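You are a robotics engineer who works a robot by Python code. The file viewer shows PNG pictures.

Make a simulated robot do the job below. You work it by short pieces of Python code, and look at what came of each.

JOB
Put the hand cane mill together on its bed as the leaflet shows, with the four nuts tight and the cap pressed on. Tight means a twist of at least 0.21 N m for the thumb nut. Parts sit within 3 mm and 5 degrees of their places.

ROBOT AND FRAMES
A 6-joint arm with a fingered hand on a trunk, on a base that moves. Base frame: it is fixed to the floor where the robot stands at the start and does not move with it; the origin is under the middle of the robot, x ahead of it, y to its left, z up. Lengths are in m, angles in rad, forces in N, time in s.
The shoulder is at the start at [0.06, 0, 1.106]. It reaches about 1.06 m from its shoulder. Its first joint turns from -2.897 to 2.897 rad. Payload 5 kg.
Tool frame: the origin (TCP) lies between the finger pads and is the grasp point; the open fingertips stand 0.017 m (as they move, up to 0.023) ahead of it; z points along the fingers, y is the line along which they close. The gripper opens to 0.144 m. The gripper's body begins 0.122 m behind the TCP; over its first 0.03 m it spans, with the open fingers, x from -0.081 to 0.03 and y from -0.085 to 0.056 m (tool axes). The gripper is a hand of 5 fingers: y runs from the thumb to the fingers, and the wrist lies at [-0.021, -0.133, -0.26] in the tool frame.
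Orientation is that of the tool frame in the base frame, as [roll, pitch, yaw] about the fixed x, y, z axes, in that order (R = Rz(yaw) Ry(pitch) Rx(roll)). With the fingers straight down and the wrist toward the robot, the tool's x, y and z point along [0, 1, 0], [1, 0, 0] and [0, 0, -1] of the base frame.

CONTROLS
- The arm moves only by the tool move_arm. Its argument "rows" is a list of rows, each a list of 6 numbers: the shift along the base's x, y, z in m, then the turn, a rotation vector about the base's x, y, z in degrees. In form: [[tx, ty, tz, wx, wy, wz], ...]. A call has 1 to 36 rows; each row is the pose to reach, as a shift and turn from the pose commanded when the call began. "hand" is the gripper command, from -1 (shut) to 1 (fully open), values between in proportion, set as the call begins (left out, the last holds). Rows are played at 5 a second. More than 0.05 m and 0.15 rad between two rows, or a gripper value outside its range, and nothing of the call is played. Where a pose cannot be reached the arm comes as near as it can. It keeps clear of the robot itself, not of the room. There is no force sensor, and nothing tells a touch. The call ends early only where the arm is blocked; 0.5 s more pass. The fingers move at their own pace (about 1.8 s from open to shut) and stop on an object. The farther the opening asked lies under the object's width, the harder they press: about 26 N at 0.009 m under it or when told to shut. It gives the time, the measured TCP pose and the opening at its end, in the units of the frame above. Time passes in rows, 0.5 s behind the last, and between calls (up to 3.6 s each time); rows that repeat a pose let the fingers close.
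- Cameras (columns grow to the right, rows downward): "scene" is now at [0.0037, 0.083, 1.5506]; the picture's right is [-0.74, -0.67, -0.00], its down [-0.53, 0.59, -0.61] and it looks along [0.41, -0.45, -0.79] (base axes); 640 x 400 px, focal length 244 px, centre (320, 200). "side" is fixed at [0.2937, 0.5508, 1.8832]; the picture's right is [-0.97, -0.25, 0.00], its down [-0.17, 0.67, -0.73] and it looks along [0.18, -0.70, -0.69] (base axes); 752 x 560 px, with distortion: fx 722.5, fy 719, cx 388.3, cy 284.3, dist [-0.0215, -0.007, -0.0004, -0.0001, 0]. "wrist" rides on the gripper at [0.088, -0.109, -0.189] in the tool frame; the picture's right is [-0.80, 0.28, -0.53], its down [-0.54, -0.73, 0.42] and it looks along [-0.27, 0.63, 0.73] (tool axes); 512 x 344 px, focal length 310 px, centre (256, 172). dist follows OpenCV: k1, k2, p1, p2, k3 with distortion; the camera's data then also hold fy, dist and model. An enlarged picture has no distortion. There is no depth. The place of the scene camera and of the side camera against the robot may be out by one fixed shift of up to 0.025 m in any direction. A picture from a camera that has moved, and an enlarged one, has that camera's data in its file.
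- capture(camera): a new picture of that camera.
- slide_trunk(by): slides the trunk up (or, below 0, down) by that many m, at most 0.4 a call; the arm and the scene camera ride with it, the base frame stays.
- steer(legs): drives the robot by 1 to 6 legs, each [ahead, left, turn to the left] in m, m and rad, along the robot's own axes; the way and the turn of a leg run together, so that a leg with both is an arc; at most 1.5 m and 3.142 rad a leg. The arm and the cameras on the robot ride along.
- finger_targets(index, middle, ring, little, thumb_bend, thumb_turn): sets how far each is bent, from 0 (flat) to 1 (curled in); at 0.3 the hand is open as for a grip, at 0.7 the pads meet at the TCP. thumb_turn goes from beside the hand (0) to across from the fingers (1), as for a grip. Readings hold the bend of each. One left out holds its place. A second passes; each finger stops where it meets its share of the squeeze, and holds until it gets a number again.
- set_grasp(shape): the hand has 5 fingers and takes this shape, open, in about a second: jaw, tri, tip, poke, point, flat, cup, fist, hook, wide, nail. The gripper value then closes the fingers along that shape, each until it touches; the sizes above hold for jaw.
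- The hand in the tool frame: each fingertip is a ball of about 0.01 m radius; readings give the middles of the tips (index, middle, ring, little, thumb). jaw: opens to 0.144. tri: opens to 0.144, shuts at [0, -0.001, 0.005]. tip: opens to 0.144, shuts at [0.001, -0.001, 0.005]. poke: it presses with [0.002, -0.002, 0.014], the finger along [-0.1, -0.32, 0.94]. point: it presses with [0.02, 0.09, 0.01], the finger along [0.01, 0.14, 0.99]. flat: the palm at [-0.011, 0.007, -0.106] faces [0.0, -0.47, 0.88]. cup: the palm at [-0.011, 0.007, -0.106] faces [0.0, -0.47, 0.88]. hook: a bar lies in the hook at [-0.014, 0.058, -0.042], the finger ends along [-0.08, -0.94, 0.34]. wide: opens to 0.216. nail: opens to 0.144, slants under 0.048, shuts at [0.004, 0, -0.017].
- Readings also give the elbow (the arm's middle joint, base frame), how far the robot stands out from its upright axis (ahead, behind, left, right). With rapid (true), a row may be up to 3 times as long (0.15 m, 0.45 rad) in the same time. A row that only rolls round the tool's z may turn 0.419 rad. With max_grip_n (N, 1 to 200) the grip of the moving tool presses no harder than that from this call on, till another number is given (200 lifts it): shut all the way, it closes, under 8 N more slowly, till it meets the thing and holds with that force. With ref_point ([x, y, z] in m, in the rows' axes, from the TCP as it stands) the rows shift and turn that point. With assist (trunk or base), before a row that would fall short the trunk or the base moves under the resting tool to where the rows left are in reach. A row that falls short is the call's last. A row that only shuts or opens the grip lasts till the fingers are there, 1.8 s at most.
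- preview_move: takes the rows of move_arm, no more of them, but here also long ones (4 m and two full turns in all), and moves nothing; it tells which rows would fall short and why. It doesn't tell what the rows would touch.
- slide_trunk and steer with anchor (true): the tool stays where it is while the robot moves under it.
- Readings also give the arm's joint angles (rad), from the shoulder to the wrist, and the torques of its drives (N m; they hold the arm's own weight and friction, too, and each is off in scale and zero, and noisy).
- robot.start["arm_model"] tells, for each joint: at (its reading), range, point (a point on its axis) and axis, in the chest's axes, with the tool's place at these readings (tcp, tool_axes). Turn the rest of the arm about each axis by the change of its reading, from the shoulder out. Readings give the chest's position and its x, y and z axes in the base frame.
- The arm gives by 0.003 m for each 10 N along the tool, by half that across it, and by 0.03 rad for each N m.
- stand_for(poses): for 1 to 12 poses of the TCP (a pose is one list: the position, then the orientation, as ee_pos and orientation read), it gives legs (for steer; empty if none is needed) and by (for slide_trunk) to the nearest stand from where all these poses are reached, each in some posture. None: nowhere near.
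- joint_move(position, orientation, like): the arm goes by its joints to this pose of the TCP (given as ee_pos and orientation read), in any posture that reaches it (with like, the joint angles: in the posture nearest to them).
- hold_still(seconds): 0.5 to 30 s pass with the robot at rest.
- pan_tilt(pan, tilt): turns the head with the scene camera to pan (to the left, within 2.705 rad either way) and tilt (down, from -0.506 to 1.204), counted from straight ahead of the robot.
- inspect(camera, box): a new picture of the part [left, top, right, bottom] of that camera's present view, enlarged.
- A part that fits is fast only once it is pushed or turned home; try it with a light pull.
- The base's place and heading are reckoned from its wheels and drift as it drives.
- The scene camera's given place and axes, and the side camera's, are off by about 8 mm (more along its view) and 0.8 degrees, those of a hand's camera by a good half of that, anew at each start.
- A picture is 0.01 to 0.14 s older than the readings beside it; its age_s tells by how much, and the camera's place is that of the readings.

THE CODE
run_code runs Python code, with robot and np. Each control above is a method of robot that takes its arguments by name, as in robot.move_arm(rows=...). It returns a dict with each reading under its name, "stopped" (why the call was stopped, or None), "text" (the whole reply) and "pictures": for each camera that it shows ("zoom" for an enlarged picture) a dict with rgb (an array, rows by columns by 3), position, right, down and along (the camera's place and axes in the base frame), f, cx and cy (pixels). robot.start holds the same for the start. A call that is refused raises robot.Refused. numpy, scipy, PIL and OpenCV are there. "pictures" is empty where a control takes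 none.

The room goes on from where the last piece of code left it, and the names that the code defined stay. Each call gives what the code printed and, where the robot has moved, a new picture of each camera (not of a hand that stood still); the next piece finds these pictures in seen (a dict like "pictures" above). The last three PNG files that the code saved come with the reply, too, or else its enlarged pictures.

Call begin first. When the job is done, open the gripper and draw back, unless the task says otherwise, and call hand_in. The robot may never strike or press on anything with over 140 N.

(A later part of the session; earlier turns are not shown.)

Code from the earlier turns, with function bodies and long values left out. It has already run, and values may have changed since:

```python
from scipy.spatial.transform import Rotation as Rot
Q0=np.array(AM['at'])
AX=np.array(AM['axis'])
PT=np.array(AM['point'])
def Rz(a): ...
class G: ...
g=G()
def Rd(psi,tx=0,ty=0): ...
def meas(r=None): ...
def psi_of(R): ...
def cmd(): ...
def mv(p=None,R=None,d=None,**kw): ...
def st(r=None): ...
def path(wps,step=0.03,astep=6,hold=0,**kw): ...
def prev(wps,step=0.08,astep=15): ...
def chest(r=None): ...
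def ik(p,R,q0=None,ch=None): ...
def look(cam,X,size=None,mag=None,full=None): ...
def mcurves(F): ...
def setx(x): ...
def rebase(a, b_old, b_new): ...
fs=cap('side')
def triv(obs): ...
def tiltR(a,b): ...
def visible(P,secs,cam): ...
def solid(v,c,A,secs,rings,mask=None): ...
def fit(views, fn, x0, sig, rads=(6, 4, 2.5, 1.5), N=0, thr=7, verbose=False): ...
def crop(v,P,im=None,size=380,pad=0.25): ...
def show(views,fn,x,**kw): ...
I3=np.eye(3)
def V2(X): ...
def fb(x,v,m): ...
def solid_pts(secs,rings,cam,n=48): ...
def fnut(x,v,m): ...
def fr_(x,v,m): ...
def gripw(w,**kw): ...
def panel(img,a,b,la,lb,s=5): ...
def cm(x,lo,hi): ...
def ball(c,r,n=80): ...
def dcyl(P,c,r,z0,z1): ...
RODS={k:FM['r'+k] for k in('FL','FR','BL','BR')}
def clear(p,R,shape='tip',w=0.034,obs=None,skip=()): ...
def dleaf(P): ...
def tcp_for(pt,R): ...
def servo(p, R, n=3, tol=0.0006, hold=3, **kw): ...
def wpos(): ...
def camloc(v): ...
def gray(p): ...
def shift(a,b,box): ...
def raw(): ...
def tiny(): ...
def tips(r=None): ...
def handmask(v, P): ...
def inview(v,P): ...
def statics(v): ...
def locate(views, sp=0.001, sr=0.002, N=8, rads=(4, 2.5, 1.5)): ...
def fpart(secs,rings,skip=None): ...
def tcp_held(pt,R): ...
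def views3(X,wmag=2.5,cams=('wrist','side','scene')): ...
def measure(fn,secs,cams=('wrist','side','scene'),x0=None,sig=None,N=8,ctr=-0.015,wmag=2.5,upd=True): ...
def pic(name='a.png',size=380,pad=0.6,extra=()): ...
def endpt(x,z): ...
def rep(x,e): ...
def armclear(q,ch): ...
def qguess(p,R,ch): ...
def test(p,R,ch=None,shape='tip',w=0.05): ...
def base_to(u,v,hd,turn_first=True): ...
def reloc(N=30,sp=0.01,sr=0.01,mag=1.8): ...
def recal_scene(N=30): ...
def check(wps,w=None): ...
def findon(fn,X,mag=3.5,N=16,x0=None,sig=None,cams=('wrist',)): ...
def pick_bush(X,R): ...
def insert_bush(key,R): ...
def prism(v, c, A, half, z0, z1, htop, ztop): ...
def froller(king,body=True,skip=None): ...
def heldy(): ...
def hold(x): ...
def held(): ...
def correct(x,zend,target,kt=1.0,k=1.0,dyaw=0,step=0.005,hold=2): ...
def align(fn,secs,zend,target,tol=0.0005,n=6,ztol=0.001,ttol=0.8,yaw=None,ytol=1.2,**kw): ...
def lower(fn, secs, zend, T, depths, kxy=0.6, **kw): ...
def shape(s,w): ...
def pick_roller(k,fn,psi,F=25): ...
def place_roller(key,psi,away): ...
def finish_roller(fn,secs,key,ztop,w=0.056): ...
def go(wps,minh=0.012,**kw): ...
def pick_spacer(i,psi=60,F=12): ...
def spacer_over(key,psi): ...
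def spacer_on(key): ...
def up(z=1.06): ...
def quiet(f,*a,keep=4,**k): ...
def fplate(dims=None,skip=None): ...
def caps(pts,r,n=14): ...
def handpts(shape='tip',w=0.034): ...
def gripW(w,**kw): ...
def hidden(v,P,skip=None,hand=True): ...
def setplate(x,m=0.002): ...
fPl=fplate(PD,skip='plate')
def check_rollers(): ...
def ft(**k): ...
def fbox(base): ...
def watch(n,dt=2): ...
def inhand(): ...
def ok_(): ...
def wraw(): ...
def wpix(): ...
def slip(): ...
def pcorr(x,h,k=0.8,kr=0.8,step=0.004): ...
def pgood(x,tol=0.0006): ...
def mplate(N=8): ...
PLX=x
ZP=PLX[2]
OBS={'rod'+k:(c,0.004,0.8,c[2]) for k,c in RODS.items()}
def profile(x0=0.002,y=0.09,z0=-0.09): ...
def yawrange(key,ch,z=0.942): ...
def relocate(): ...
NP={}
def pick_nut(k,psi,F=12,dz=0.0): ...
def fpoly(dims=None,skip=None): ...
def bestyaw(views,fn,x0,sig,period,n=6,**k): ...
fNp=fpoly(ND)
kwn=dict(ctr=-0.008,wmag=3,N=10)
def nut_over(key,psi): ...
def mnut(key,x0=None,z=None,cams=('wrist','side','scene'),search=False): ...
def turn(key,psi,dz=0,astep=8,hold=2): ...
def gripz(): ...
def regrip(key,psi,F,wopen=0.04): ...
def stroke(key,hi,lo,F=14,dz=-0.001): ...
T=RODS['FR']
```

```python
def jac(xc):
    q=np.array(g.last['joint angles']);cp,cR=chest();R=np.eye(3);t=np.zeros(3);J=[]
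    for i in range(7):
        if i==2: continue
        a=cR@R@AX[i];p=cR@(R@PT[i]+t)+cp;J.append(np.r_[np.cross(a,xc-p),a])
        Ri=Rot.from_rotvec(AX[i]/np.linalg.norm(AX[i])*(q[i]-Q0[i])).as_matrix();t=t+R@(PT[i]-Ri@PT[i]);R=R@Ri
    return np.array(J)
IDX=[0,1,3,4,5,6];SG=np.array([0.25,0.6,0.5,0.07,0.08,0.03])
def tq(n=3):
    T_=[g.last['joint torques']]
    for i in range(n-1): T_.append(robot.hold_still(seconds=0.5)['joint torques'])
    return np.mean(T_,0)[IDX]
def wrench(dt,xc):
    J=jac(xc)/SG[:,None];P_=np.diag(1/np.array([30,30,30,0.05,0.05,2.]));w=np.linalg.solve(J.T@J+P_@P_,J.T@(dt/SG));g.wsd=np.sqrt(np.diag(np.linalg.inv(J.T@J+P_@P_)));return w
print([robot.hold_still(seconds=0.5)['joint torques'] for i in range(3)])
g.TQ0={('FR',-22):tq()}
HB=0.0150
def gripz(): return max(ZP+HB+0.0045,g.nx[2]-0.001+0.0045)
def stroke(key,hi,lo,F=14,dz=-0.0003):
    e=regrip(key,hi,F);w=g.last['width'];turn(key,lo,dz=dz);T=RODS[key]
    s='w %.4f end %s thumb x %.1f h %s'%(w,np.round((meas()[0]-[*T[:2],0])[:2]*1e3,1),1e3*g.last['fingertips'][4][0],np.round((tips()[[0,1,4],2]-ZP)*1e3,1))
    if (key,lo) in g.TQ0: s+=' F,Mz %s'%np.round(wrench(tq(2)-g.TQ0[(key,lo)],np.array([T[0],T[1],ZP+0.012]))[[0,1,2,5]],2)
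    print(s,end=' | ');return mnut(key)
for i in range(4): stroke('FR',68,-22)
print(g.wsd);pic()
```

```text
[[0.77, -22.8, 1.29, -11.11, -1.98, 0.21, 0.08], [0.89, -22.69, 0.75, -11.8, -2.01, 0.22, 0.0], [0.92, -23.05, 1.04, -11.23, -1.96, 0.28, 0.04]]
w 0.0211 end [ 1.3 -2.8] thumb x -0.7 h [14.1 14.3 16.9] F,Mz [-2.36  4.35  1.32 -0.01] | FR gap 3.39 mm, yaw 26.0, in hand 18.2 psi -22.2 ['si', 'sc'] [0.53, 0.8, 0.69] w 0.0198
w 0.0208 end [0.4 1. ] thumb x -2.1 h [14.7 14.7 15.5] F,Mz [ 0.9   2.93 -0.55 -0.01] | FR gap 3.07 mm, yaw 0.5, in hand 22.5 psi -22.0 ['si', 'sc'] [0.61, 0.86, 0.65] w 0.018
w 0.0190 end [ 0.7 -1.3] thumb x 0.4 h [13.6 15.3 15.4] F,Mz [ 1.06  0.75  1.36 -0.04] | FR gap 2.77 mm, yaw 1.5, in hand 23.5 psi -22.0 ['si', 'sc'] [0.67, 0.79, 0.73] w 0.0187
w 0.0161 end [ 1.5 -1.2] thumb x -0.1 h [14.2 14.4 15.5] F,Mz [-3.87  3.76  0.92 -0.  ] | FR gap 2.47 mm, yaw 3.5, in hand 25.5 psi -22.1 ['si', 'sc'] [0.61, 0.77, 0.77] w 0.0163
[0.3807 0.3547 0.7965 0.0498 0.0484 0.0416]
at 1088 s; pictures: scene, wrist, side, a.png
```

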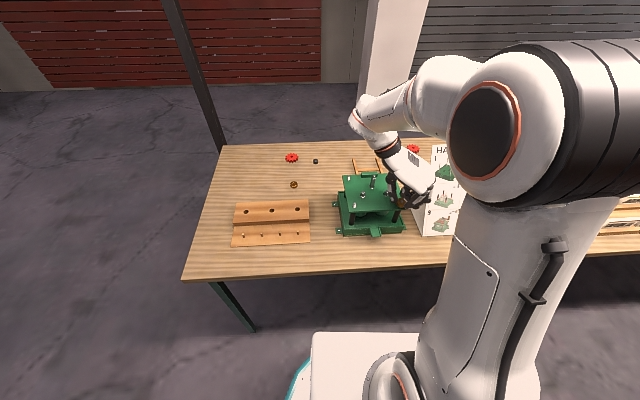

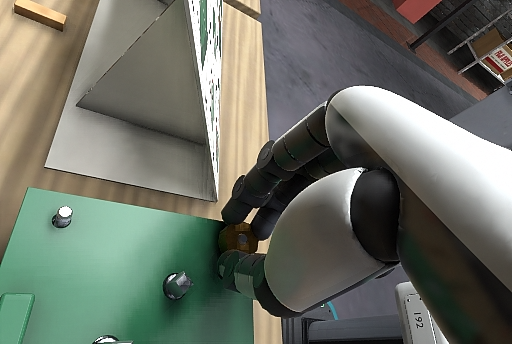

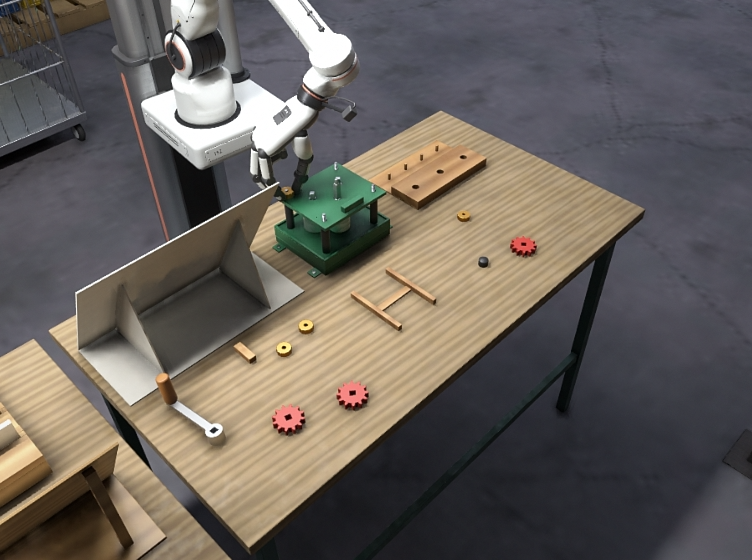

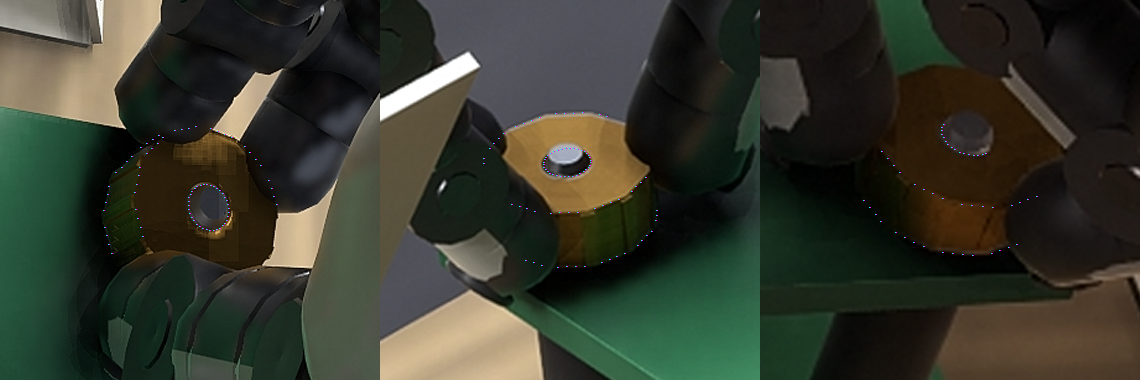

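```python
def gap(): return g.nx[2]-0.0118-ZP
for i in range(8):
    if gap()<0.0006: break
    stroke('FR',68,-22)
pic()
```

```text
w 0.0196 end [0.6 0.4] thumb x -0.4 h [13.  13.2 15.3] F,Mz [-2.54  1.81 -2.46 -0.02] | FR gap 2.13 mm, yaw 5.5, in hand 27.4 psi -22.0 ['si', 'sc'] [0.53, 0.73, 0.66] w 0.0184
w 0.0196 end [0.7 0.1] thumb x 0.2 h [14.1 15.2 15.8] F,Mz [ 0.91  2.39 -1.16  0.05] | FR gap 1.78 mm, yaw 6.6, in hand 28.9 psi -22.3 ['si', 'sc'] [0.62, 0.72, 0.76] w 0.0189
w 0.0203 end [ 0.1 -0.2] thumb x 0.0 h [15.6 14.7 15.6] F,Mz [ 1.6  -0.93 -3.31  0.01] | FR gap 1.53 mm, yaw 4.0, in hand 26.0 psi -22.0 ['si', 'sc'] [0.67, 0.72, 0.73] w 0.0203
w 0.0221 end [-0.6  0.3] thumb x -0.2 h [14.8 14.7 16. ] F,Mz [-1.81 -1.14 -2.    0.05] | FR gap 1.24 mm, yaw 5.7, in hand 27.5 psi -21.8 ['si', 'sc'] [0.52, 0.76, 0.72] w 0.0192
w 0.0198 end [0.8 0.1] thumb x -1.1 h [14.9 16.  17.6] F,Mz [ 0.81  4.51  0.73 -0.02] | FR gap 0.95 mm, yaw 7.7, in hand 29.6 psi -21.8 ['si', 'sc'] [0.58, 0.74, 0.68] w 0.0189
w 0.0211 end [0.5 1.3] thumb x -1.1 h [15.1 15.6 16.1] F,Mz [-0.97  0.38 -1.36 -0.02] | FR gap 0.63 mm, yaw 7.1, in hand 29.1 psi -22.0 ['si', 'sc'] [0.61, 0.76, 0.66] w 0.0202
w 0.0208 end [-1.  -0.7] thumb x -0.8 h [15.1 15.3 16.1] F,Mz [ 0.26  1.82 -2.67  0.02] | FR gap 0.36 mm, yaw 6.4, in hand 28.3 psi -21.9 ['si', 'sc'] [0.61, 0.9, 0.78] w 0.0185
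at 1181 s; pictures: scene, wrist, side, a.png
```

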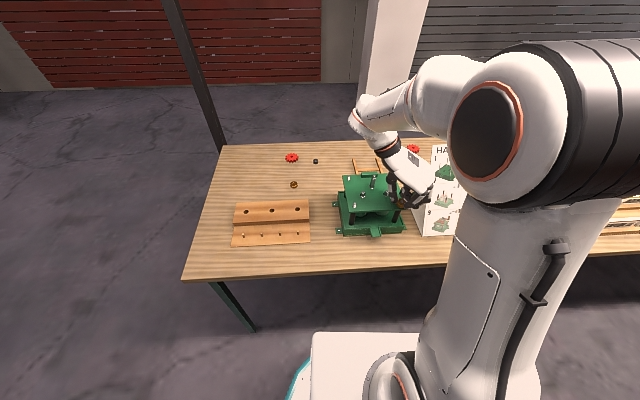

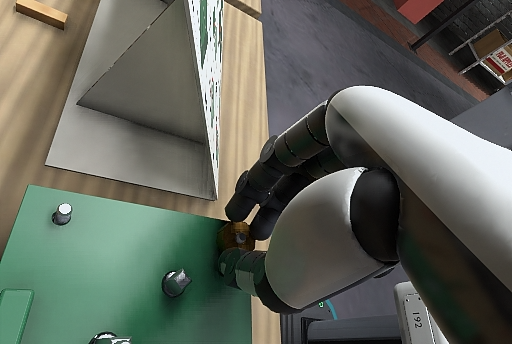

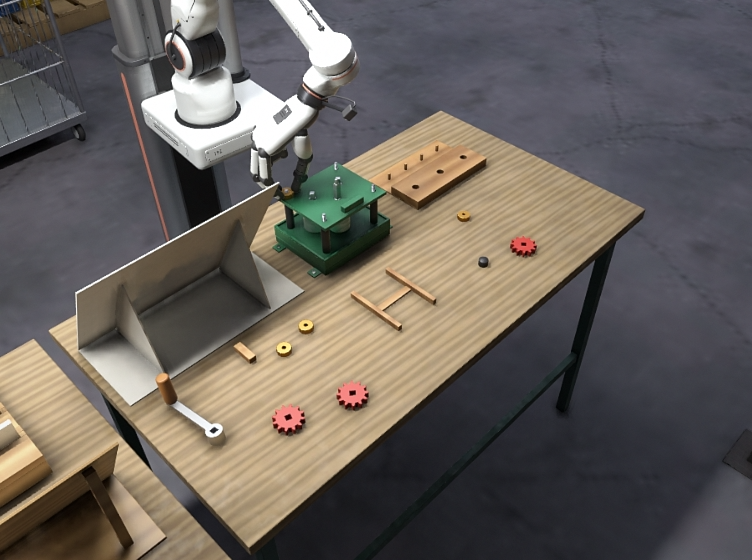

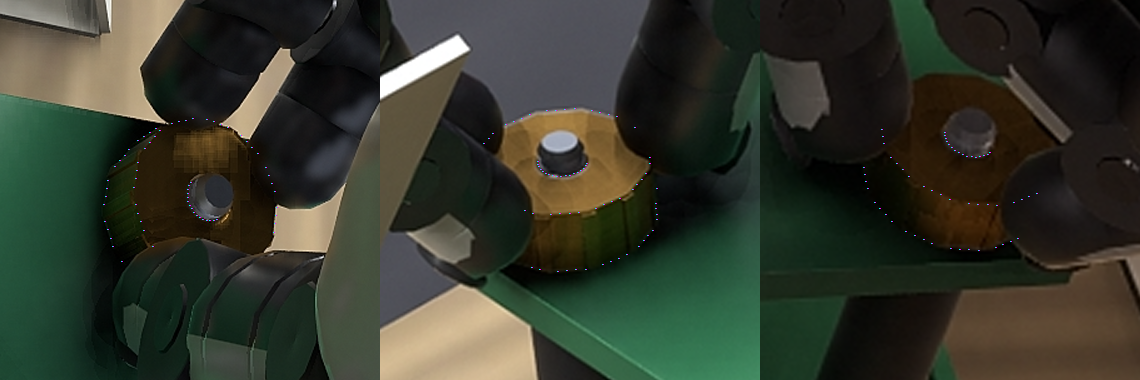

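```python
def baseline(key,hi,angles):
    T=RODS[key];gripw(0.04,hold=4);mv(d=[0,0,0.003]);turn(key,hi,hold=0);servo([T[0],T[1],gripz()+0.003],Rd(hi),n=1,tol=0.0009,hold=2)
    for a in angles: turn(key,a);g.TQ0[(key,a)]=tq(4)
def fine(key,hi,angles,F=200,stop=0.42):
    T=RODS[key];regrip(key,hi,F);print('grip w',g.last['width'],'h',np.round((tips()[[0,1,4],2]-ZP)*1e3,1));Ms=[]
    for a in angles:
        turn(key,a,astep=4);w=wrench(tq(3)-g.TQ0[(key,a)],np.array([T[0],T[1],ZP+0.012]));Ms.append(-w[5]);ft_=np.array(g.last['fingertips'])
        print('Mz %.2f F %s thumb x %.1f h %s'%(w[5],np.round(w[:3],1),1e3*ft_[4,0],np.round((tips()[[0,1,4],2]-ZP)*1e3,1)),end=' | ');mnut(key)
        if abs(w[5])>stop or g.last['width']<0.012: break
    return Ms
AFR=[38,26,14,2,-10,-22]
baseline('FR',50,AFR)
fine('FR',50,AFR);pic()
```

```text
grip w 0.0156 h [21.8 17.5 21.2]
Mz 0.03 F [-2.4 -0.1 -9.2] thumb x 1.2 h [21.8 18.9 21.8] | FR gap 0.66 mm, yaw 28.2, in hand 19.9 psi 38.3 ['sc'] [0.31, 0.69] w 0.0135
Mz -0.03 F [-5.8 -3.  -6.7] thumb x 0.0 h [22.  17.9 22.2] | FR gap 0.62 mm, yaw 20.2, in hand 24.1 psi 26.1 ['sc'] [0.39, 0.83] w 0.0133
Mz -0.03 F [-5.5 -3.1 -9.3] thumb x 0.4 h [22.8 18.8 24.2] | FR gap 0.04 mm, yaw 6.5, in hand 22.3 psi 14.3 ['si', 'sc'] [0.46, 0.69, 0.65] w 0.0133
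Mz -0.06 F [-8.2 -2.2 -7.7] thumb x 0.4 h [22.8 18.9 24.1] | FR gap 0.38 mm, yaw 21.1, in hand 18.8 psi 2.2 ['si', 'sc'] [0.43, 0.33, 0.61] w 0.0132
Mz 0.00 F [-10.7   0.5  -8. ] thumb x 0.4 h [22.8 19.2 24.2] | FR gap 0.15 mm, yaw 9.7, in hand 19.4 psi -9.6 ['si', 'sc'] [0.38, 0.33, 0.65] w 0.0133
Mz -0.08 F [-8.8  0.4 -9.1] thumb x 0.4 h [21.6 18.  22.9] | FR gap 0.12 mm, yaw 2.5, in hand 24.4 psi -21.8 ['si', 'sc'] [0.33, 0.43, 0.91] w 0.0134
at 1223 s; pictures: scene, wrist, side, a.png
```

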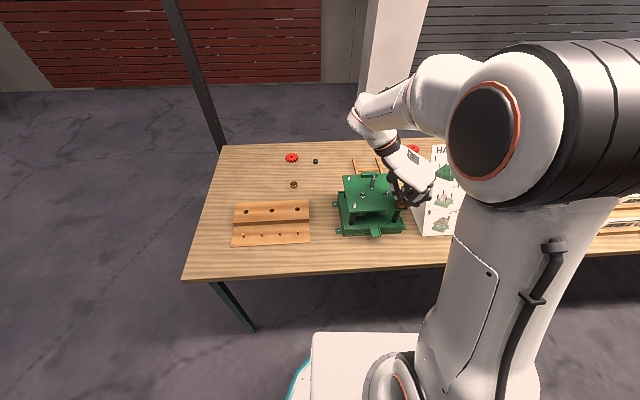

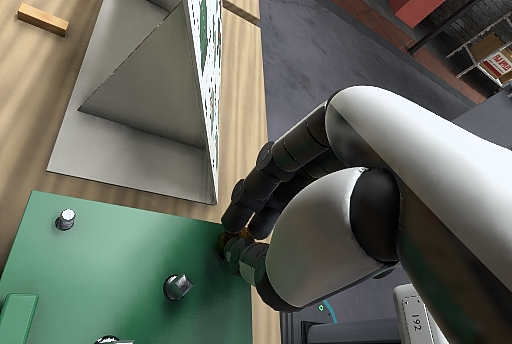

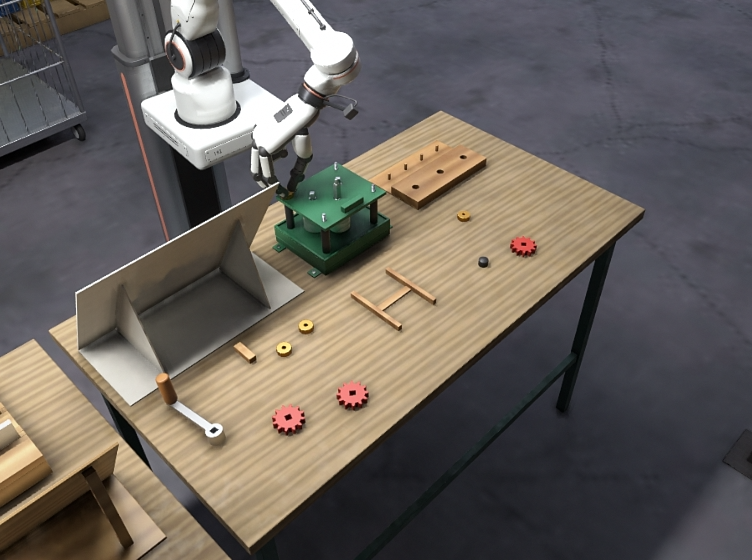

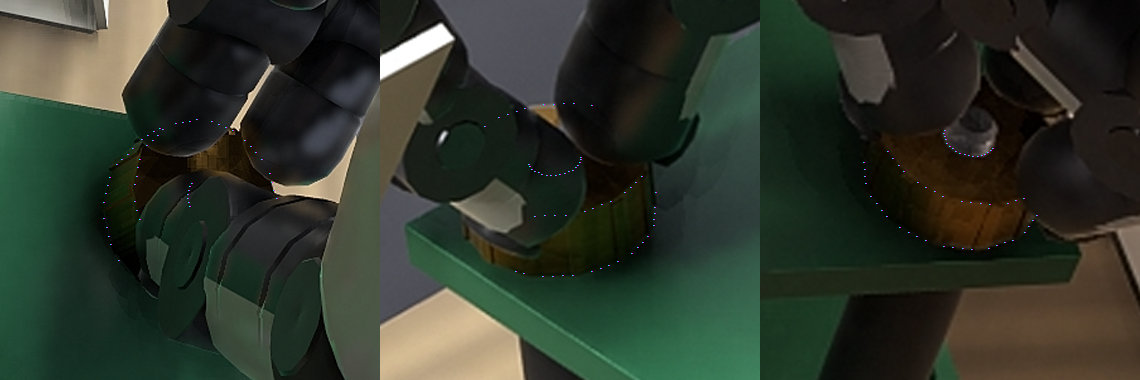

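```python
HB=0.0140
fine('FR',50,AFR,F=16);pic()
```

```text
grip w 0.0197 h [15.2 14.7 15.9]
Mz -0.10 F [ 2.8  2.2 -4.3] thumb x -1.5 h [14.8 16.4 15.7] | FR gap 0.34 mm, yaw 24.4, in hand 16.3 psi 38.0 ['sc'] [0.49, 0.71] w 0.0183
Mz -0.13 F [ 0.1 -0.1 -4.4] thumb x -0.5 h [16.  15.9 17.7] | FR gap 0.24 mm, yaw 19.0, in hand 22.8 psi 26.2 ['sc'] [0.47, 0.76] w 0.0193
Mz -0.08 F [-1.  -3.2 -4.8] thumb x 1.9 h [16.1 15.6 17.1] | FR gap -0.45 mm, yaw 16.4, in hand 2.4 psi 14.0 ['si', 'sc'] [0.54, 0.36, 0.78] w 0.0204
Mz -0.12 F [-3.8 -3.  -6.1] thumb x -0.7 h [16.  14.1 17.7] | FR gap 0.19 mm, yaw 15.6, in hand 13.2 psi 2.4 ['si', 'sc'] [0.49, 0.5, 0.68] w 0.0208
Mz -0.06 F [-1.1  0.2 -6.3] thumb x -2.6 h [17.1 16.9 18.7] | FR gap 0.17 mm, yaw 16.2, in hand 26.1 psi -9.9 ['si', 'sc'] [0.62, 0.62, 0.81] w 0.0209
Mz -0.17 F [-2.7 -0.4 -7.6] thumb x 0.9 h [17.  16.7 17.7] | FR gap 0.08 mm, yaw 12.2, in hand 4.2 psi -22.0 ['si', 'sc'] [0.52, 0.68, 0.8] w 0.0218
at 1244 s; pictures: scene, wrist, side, a.png
```

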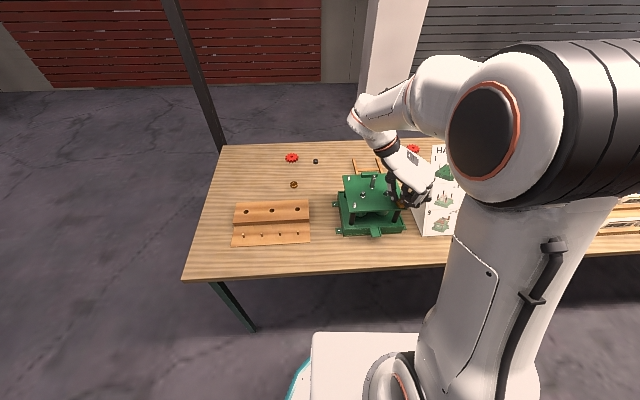

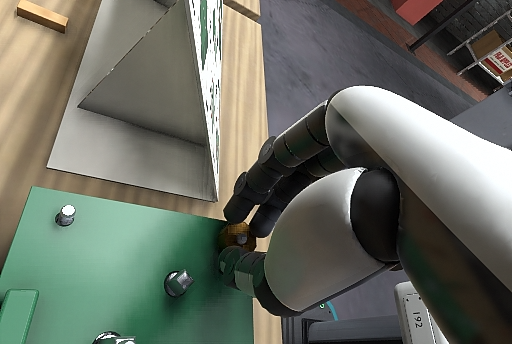

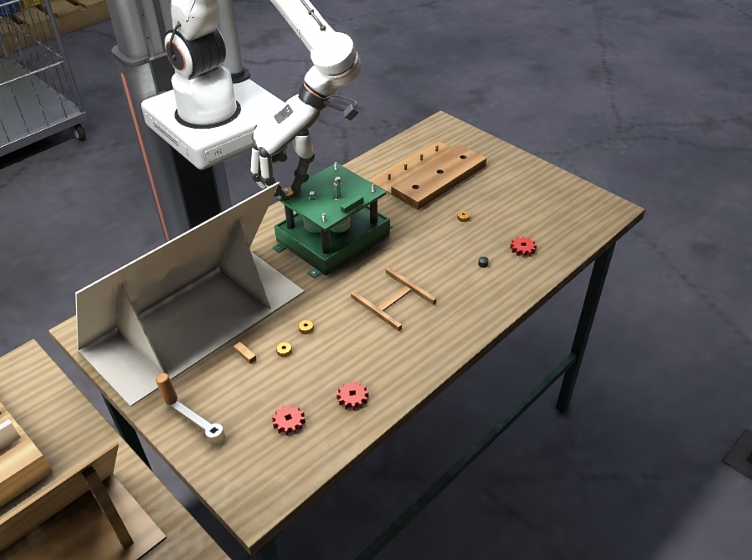

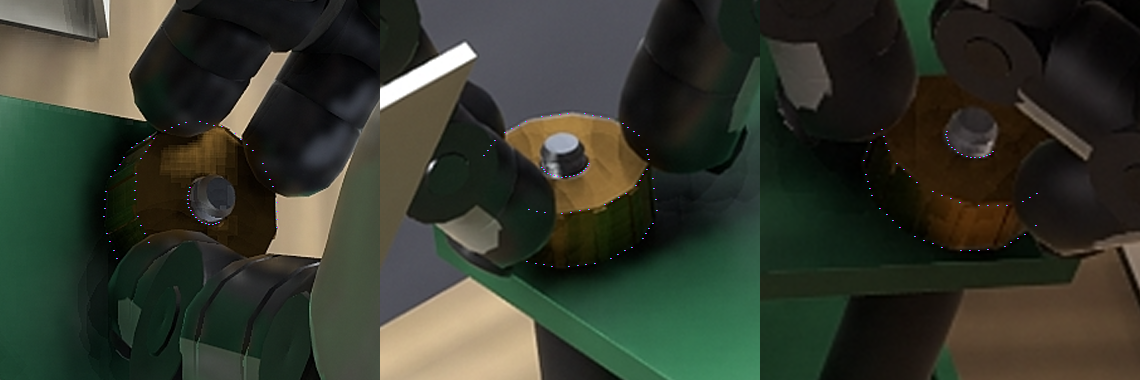

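```python
def hts(): return (tips()[[0,1,4],2]-ZP)*1e3
def wr_(key,a): T=RODS[key];return wrench(tq(3)-g.TQ0[(key,a)],np.array([T[0],T[1],ZP+0.012]))
def hard(key,angles,Fs=(10,16,22,200),htar=15.0,stop=0.40,Fzmax=35):
    T=RODS[key];regrip(key,angles[0],Fs[0]);z0=cmd()[0][2]
    def say(tag,a):
        w=wr_(key,a);ft_=np.array(g.last['fingertips']);print(tag,'dz %.1f Mz %.2f F %s thumb x %.1f h %s'%((cmd()[0][2]-z0)*1e3,w[5],np.round(w[:3],1),1e3*ft_[4,0],np.round(hts(),1)),end=' | ');return w
    def dzs(w):
        h=hts();e=min(h[2]-htar,h[:2].mean()-htar+1.5);d=np.clip(-1.2*e*1e-3,-0.003,0.0015)
        return max(d,0) if w[2]<-Fzmax or cmd()[0][2]<z0-0.014 else d
    w=say('F%d'%Fs[0],angles[0]);print(g.last['width'])
    for F in Fs[1:]:
        mv(d=[0,0,min(dzs(w),-0.001)],hand=-1,max_grip_n=F,hold=3);w=say('F%d'%F,angles[0]);print(g.last['width'])
    mnut(key);M_=[]
    for a in angles[1:]:
        turn(key,a,dz=dzs(w),astep=4);w=say('',a);mnut(key);M_.append(-w[5])
        if -w[5]>stop or g.last['width']<0.011: break
    g.zlift=z0-cmd()[0][2];return M_
M_=hard('FR',[38,26,14,2,-10,-22]);pic()
```

```text
F10 dz 0.0 Mz 0.02 F [0.5 0.2 0.2] thumb x 0.2 h [13.9 13.7 14.7] | 0.0219
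F16 dz -1.0 Mz -0.01 F [ 1.1  1.9 -3.2] thumb x 0.2 h [13.3 14.2 16. ] | 0.0203
F22 dz -2.0 Mz 0.02 F [ 3.7  3.1 -7.5] thumb x 0.2 h [14.2 14.3 16. ] | 0.0191
F200 dz -3.0 Mz -0.02 F [ 3.5  3.  -9.7] thumb x 0.2 h [13.7 14.3 16. ] | 0.0189
FR gap 0.02 mm, yaw 16.0, in hand 8.2 psi 37.8 ['sc'] [0.48, 0.82] w 0.0189
 dz -3.6 Mz -0.03 F [  2.5  -0.1 -14.6] thumb x -3.0 h [16.  14.5 16.3] | FR gap 0.09 mm, yaw 6.6, in hand 10.1 psi 26.5 ['sc'] [0.25, 0.54] w 0.0185
 dz -5.1 Mz -0.17 F [  0.1  -2.8 -20.1] thumb x -4.6 h [19.8 17.4 22.3] | FR gap -0.04 mm, yaw 13.4, in hand 28.9 psi 14.5 ['si', 'sc'] [0.26, 0.48, 0.66] w 0.0131
 dz -8.1 Mz -0.21 F [ -0.9  -3.6 -26.1] thumb x -4.4 h [20.3 17.  21.6] | FR gap 0.32 mm, yaw 7.6, in hand 4.9 psi 2.7 ['si', 'sc'] [0.24, 0.32, 0.6] w 0.0136
 dz -11.1 Mz -0.27 F [ -2.5  -4.6 -30.3] thumb x -6.9 h [19.7 17.7 21.3] | FR gap 0.03 mm, yaw 24.1, in hand 3.3 psi -9.2 ['si', 'sc'] [0.32, 0.35, 0.55] w 0.0136
 dz -14.1 Mz -0.31 F [ -3.3  -4.7 -40.4] thumb x -9.3 h [19.9 17.7 23.4] | FR gap 0.05 mm, yaw 23.7, in hand 14.9 psi -21.2 ['si', 'sc'] [0.37, 0.31, 0.68] w 0.0137
at 1270 s; pictures: scene, wrist, side, a.png
```

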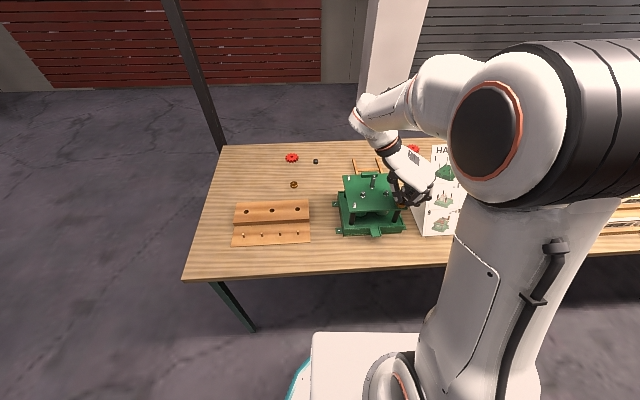

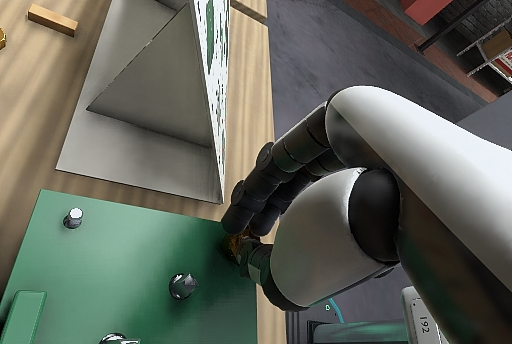

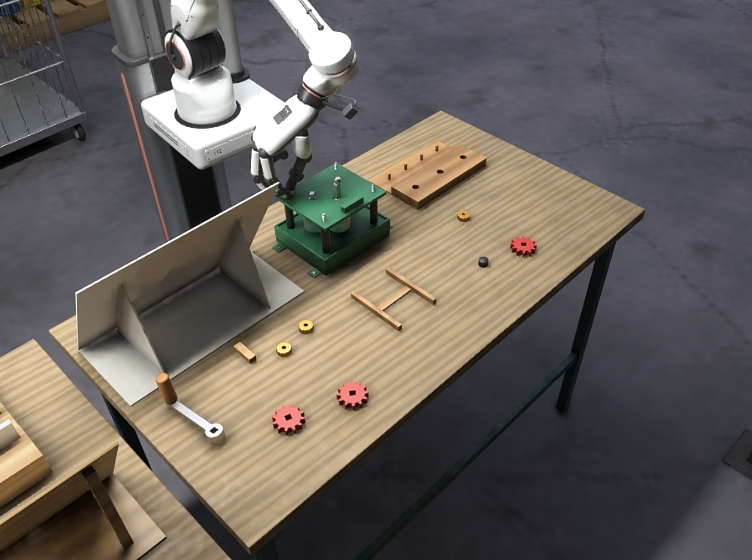

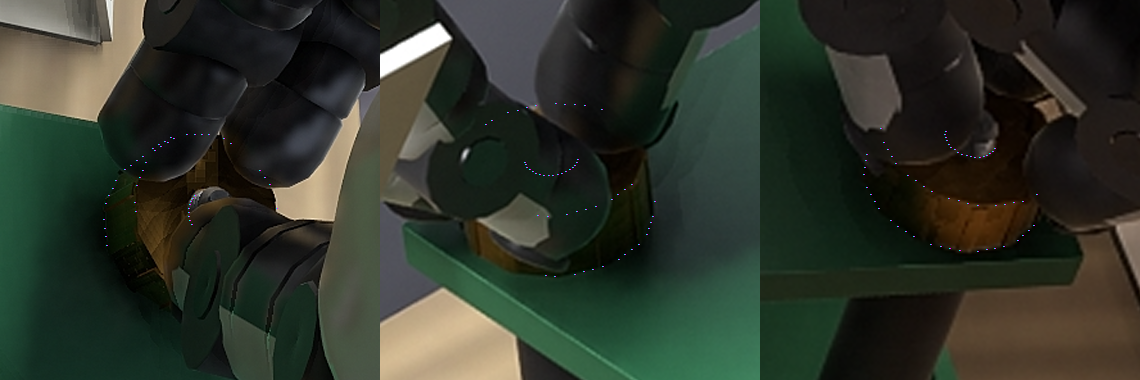

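```python
mv(d=[0,0,0.013],step=0.003,hold=1);gripw(0.044,hold=5);mv(d=[0,0,0.012],hold=2)
mnut('FR');mnut('FR',cams=('wrist','side'))
v=g.vv[1];y=bestyaw([v],fNp,g.nx,[.0005,.0005,.001,0,0,.08],30,n=6,rads=(3,2,1.5));print(np.degrees(y[5])%30,g.q);pic()
```

```text
FR gap 0.05 mm, yaw 16.1, in hand 8.0 psi -22.0 ['si', 'sc'] [0.64, 0.94, 0.89] w 0.0455
FR gap 0.27 mm, yaw 16.2, in hand 8.1 psi -22.0 ['si'] [0.64, 0.93] w 0.0455
16.657080382473282 [0.96]
at 1274 s; pictures: scene, wrist, side, a.png
```

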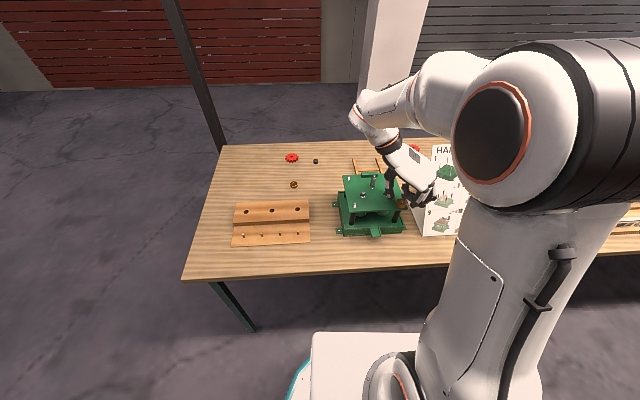

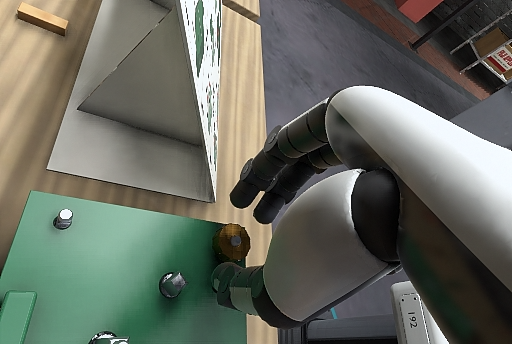

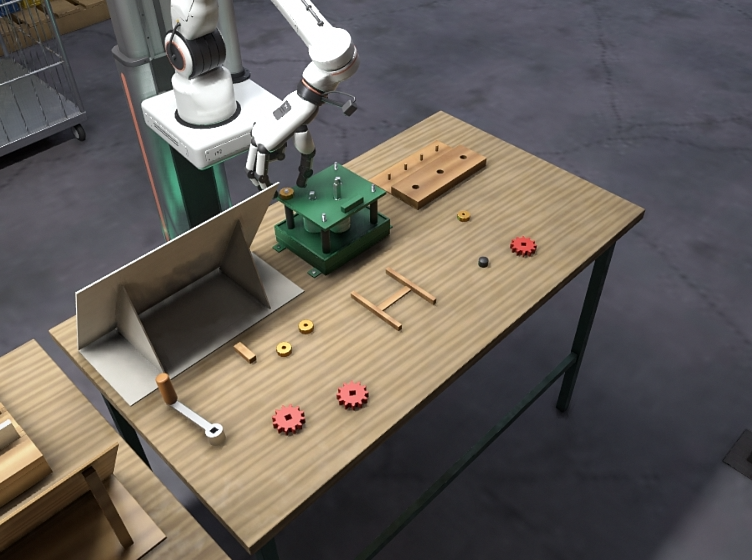

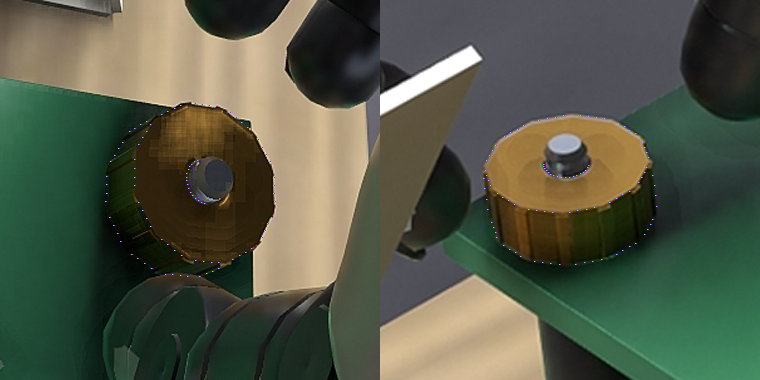

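```python
T=RODS['FR'];mv(d=[0,0,0.03]);turn('FR',38,hold=0)
g.last=robot.set_grasp(shape='nail');g.shape='tip';gripw(0.04,hold=8)
def ntcp(key,psi,h): 
    R=Rd(psi);return np.array([*RODS[key][:2],ZP+h])-R@[0.0035,-0.0005,-0.017]
def nbase(key,angles,h=0.021):
    for i,a in enumerate(angles):
        if i==0: servo(ntcp(key,a+6,h),Rd(a+6),n=1,step=0.008)
        turn(key,a,astep=4);g.TQ0[(key,a)]=tq(4)
def nhard(key,angles,h=0.0165,F=200,stop=0.45):
    servo(ntcp(key,angles[0],h),Rd(angles[0]),n=3,step=0.004,tol=0.0007);print('open h',np.round(hts()[[0,2]],1))
    mv(hand=-1,max_grip_n=F,hold=8);M_=[]
    for i,a in enumerate(angles):
        if i: turn(key,a,astep=4)
        w=wr_(key,a);ft_=np.array(g.last['fingertips']);M_.append(-w[5])
        print(a,'Mz %.2f F %s index %s thumb %s h %s w %.4f'%(w[5],np.round(w[:3],1),np.round(ft_[0,:2]*1e3,1),np.round(ft_[4,:2]*1e3,1),np.round(hts()[[0,2]],1),g.last['width']))
        if -w[5]>stop or g.last['width']<0.008: break
    return M_
AN=[38,30,22,14,6,-2,-10,-18]
nbase('FR',AN);mv(d=[0,0,0.002]);turn('FR',38,hold=0)
M_=nhard('FR',AN);mnut('FR');pic(pad=1)
```

```text
open h [16.7 17.4]
38 Mz -0.06 F [-3.1  1.7 -1.3] index [ 5.3 20.4] thumb [  5.  -22.7] h [16.1 18.7] w 0.0211
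30 Mz -0.24 F [ 0.5 -3.1 -3. ] index [ 5.  20.4] thumb [  0.8 -23.3] h [15.  19.3] w 0.0207
22 Mz -0.39 F [-4.3 -3.1 -1.5] index [ 3.2 21.5] thumb [  0.8 -23.3] h [15.4 19.4] w 0.0206
14 Mz -0.43 F [-5.5 -1.6 -0.6] index [ 3.2 21.5] thumb [  1.8 -22.6] h [14.5 17.8] w 0.0206
6 Mz -0.36 F [-5.3  0.9 -1.8] index [ 3.8 20.5] thumb [  2.9 -22.8] h [17.2 18.9] w 0.0204
-2 Mz -0.23 F [-6.6  2.7 -3.8] index [ 4.5 20.3] thumb [  3.7 -22.8] h [18.5 20.6] w 0.0207
-10 Mz -0.34 F [-4.1  2.8 -7. ] index [ 4.5 20.3] thumb [  3.7 -22.8] h [18.4 20.5] w 0.0207
-18 Mz -0.49 F [-3.9  1.1 -7. ] index [ 4.5 20.3] thumb [  6.4 -23.2] h [17.9 19.8] w 0.0207
FR gap -0.34 mm, yaw 25.8, in hand 12.7 psi -16.9 ['si', 'sc'] [0.61, 0.76, 0.28] w 0.0207
at 1328 s; pictures: scene, wrist, side, a.png
```

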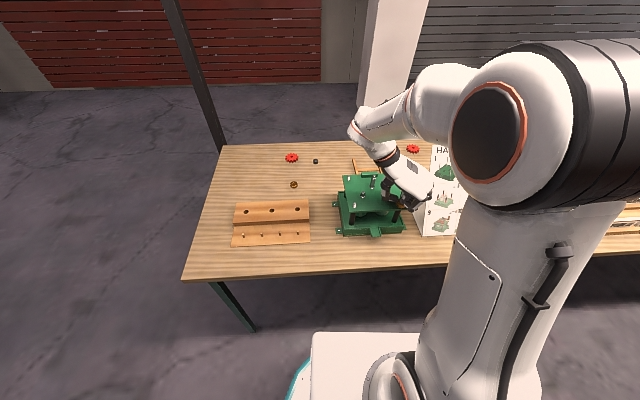

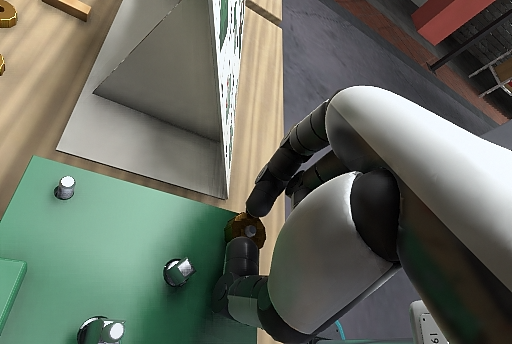

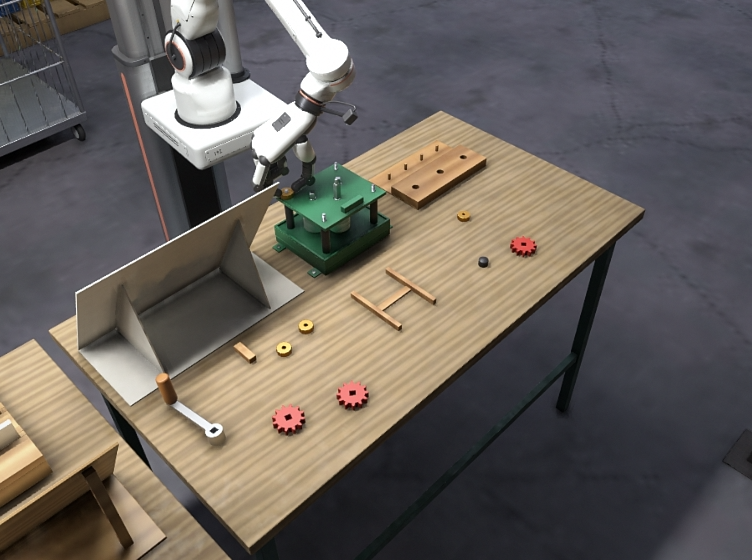

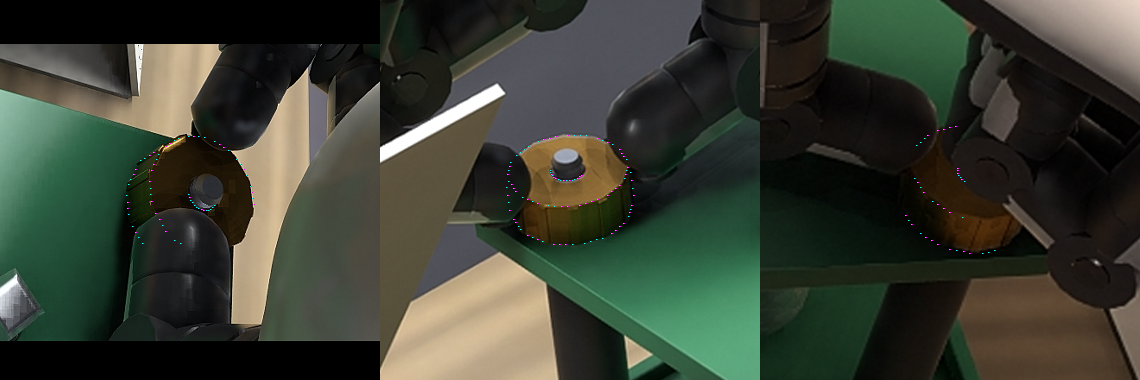

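```python
gripw(0.042,hold=6);mv(d=[0,0,0.025],step=0.006,hold=2)
g.last=robot.set_grasp(shape='tri');g.shape='tri';mv(d=[0,0,0.03]);gripw(0.044,hold=5)
mnut('FR');mnut('FR',cams=('wrist','side'))
v=g.vv[1];y=bestyaw([v],fNp,g.nx,[.0005,.0005,.001,0,0,.08],30,n=6,rads=(3,2,1.5));print(np.degrees(y[5])%30,g.q);pic()
x=fit([look('side',[0.6,0.2,0.92],mag=5,full=fs)],fPl,PLX,[.001,.001,0.001,.01,.01,.01],N=3);print((x-PLX)*1e3,g.q)
```

```text
FR gap -0.05 mm, yaw 23.1, in hand 11.1 psi -18.0 ['si', 'sc'] [0.62, 0.96, 0.88] w 0.0443
FR gap 0.01 mm, yaw 26.7, in hand 14.7 psi -18.0 ['si'] [0.72, 0.98] w 0.0443
24.054963604900195 [0.99]
[ 0.0307 -0.5482 -0.7938  1.7929  1.2318 -2.5805] [0.73]
at 1337 s; pictures: scene, wrist, side, a.png
```

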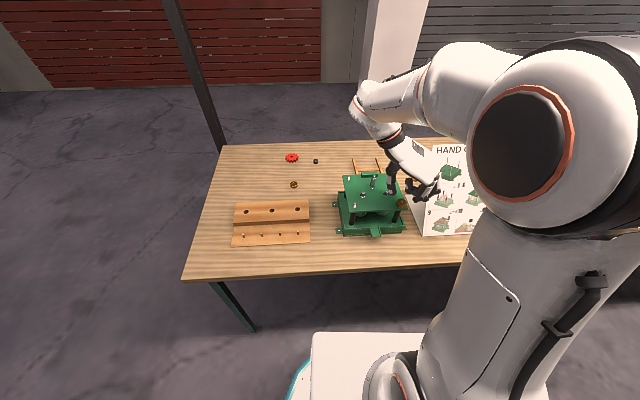

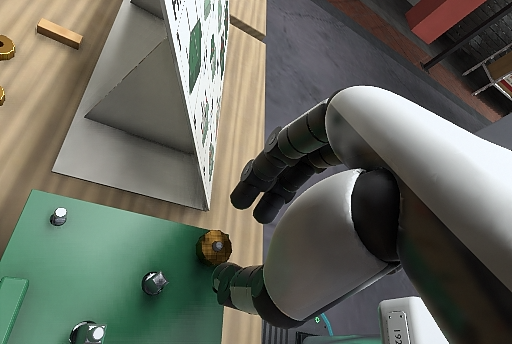

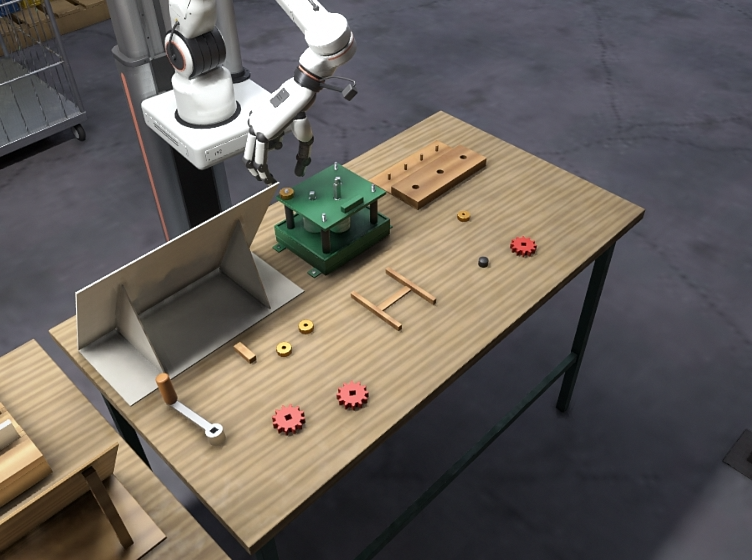

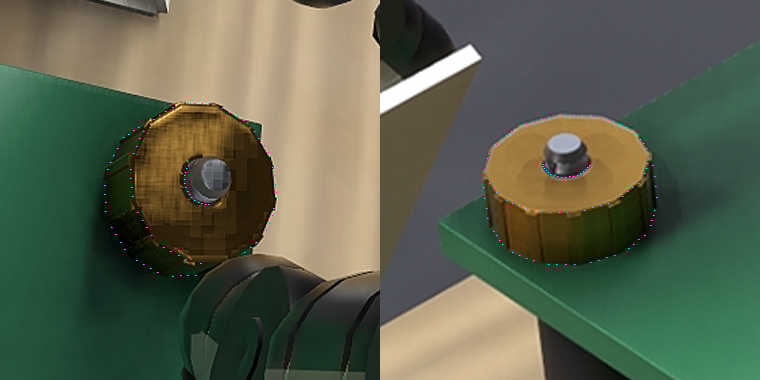

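```python
def nutdone(key):
    g.solids['nut'+key]=(g.nx[:3].copy(),I3,[(-0.0118,0,0.0149)],[(0,0.0042)]);g.solids['rod'+key]=(RODS[key],I3,[(-0.004,-0.002,0.004)],[(0,0.003)]);OBS['nut'+key]=(RODS[key],0.0155,0.9,0.9375)
nutdone('FR')
up(1.05);go([([0.45,0.25,1.05],40),([0.34,0.36,1.0],85),(NP['A']+[0,0,0.08],90)])
g.hyaw=None;pick_nut('A',90,dz=-0.0003)
def nut_hold():
    a1=look('wrist',held()[:3],mag=4);x=bestyaw([a1],fNp,[*held()[:3],0,0,0],[.002,.002,.001,.015,.015,.1],30,rads=(5,3,2,1.5));print('nut in hand',np.round(np.degrees(x[3:]),1),g.q,g.last['width']);assert g.q[0]>0.45 and g.last['width']>0.015;hold(x)
nut_hold()
p=cmd()[0];go([([p[0],p[1],1.03],90)],step=0.02)
for key,rng in [('BL',[0,-30,-50,-70,-85,-100]),('FL',[0,-30,-50,-70,-85,-100])]:
    c=RODS[key];print(key,prev([([c[0],c[1],1.03],Rd(20))]+[([c[0],c[1],0.945],Rd(a)) for a in rng],0.3,50).split('\n')[0][:260]);q=None
    for a in rng: q,e=ik([c[0],c[1],0.945],Rd(a),qguess([c[0],c[1],0.945],Rd(a),chest()) if q is None else q);print(a,np.round(q,2),round(e,3),'%.3f'%clear([c[0],c[1],0.945],a,'tri',0.036,skip=('rod'+key,))[0])
tiny()
```

```text
found [-0.0022 -0.0015  0.    ] [0.62]
[ 0.0011 -0.0007  0.0008]
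[-13.   34.   -0.9  10.7  33.6   0.7  -1.3 -31.4   0.7]
t1353 p [0.3334 0.3675 0.8173] psi 90.0 err mm [-0.6  0.6  0.5] deg [ 0.21 -0.17 -0.05] w 0.0205 q [-0.43  0.7   0.    1.59 -0.83  0.36  0.91] chest z 1.074
[-12.1  19.    2.2  10.7  20.8   1.5  -1.7 -21.6   1.3]
held [ 0.3343  0.3693  0.8255 -0.0341 -0.0065] [0.57]
nut in hand [-0.7 -0.3  5.1] [0.57] 0.0203
BL would fall short: row 8 (row 8: joint 6 at its end (1 is at the shoulder); short by 0.001 m and 0.803 rad; another posture of the arm reaches the last pose; with assist the robot looks for a place from which the rows are in reach)
0 [-0.36  0.49  0.    1.57 -1.11  1.59  1.61] 0.0 0.002
-30 [-0.32  0.68  0.    1.28 -1.13  2.03  1.72] 0.0 0.002
-50 [-0.27  0.79  0.    1.09 -1.16  2.31  1.79] 0.0 0.014
-70 [-0.21  0.88  0.    0.93 -1.17  2.56  1.88] 0.0 0.024
-85 [-0.17  0.92  0.    0.86 -1.12  2.67  2.02] 0.0 0.025
-100 [-0.12  0.93  0.    0.85 -0.97  2.65  2.26] 0.0 0.026
FL would fall short: row 8 (row 8: joint 6 at its end (1 is at the shoulder); short by 0.001 m and 0.785 rad; another posture of the arm reaches the last pose; with assist the robot looks for a place from which the rows are in reach)
0 [-0.43  0.21  0.    1.98 -1.07  1.51  1.77] 0.0 0.013
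-30 [-0.37  0.36  0.    1.76 -1.01  1.84  1.94] 0.0 0.029
-50 [-0.31  0.45  0.    1.64 -0.94  2.01  2.07] 0.0 0.036
-70 [-0.24  0.51  0.    1.55 -0.85  2.13  2.24] 0.0 0.027
-85 [-0.18  0.53  0.    1.52 -0.75  2.16  2.4 ] 0.0 0.020
-100 [-0.12  0.53  0.    1.51 -0.61  2.15  2.59] 0.0 0.012
at 1357 s; pictures: scene, wrist, side, t.png
```

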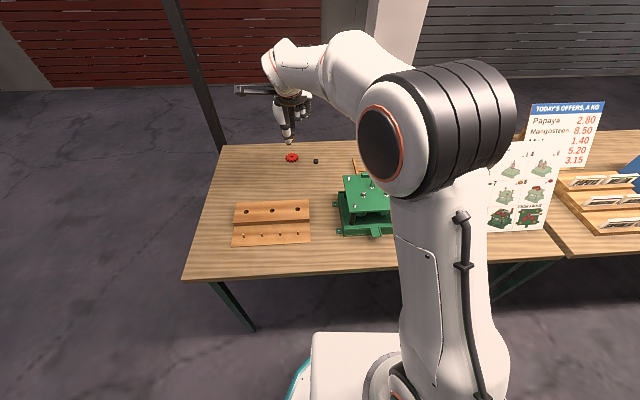

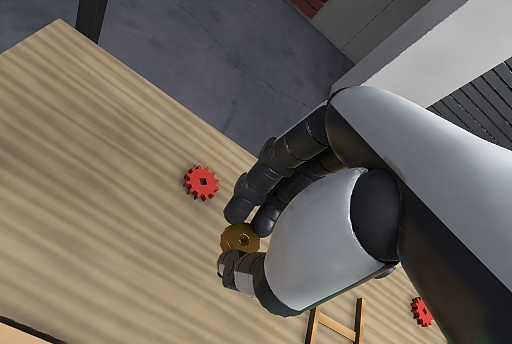

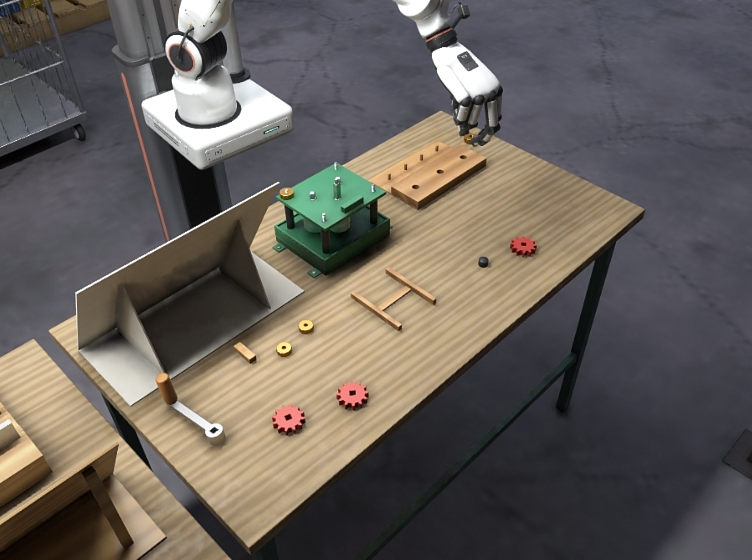

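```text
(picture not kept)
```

```python
import inspect as _i
st()
print(kwn)
```

```text
t1357 p [0.334  0.3677 1.0313] psi 90.1 err mm [0.1 0.8 1.3] deg [ 0.21 -0.17  0.07] w 0.0204 q [-0.43  0.44  0.    1.42 -0.54  0.79  0.33] chest z 1.0739
{'ctr': -0.008, 'wmag': 3, 'N': 10}
at 1357 s; pictures: none, as the robot has not moved
```

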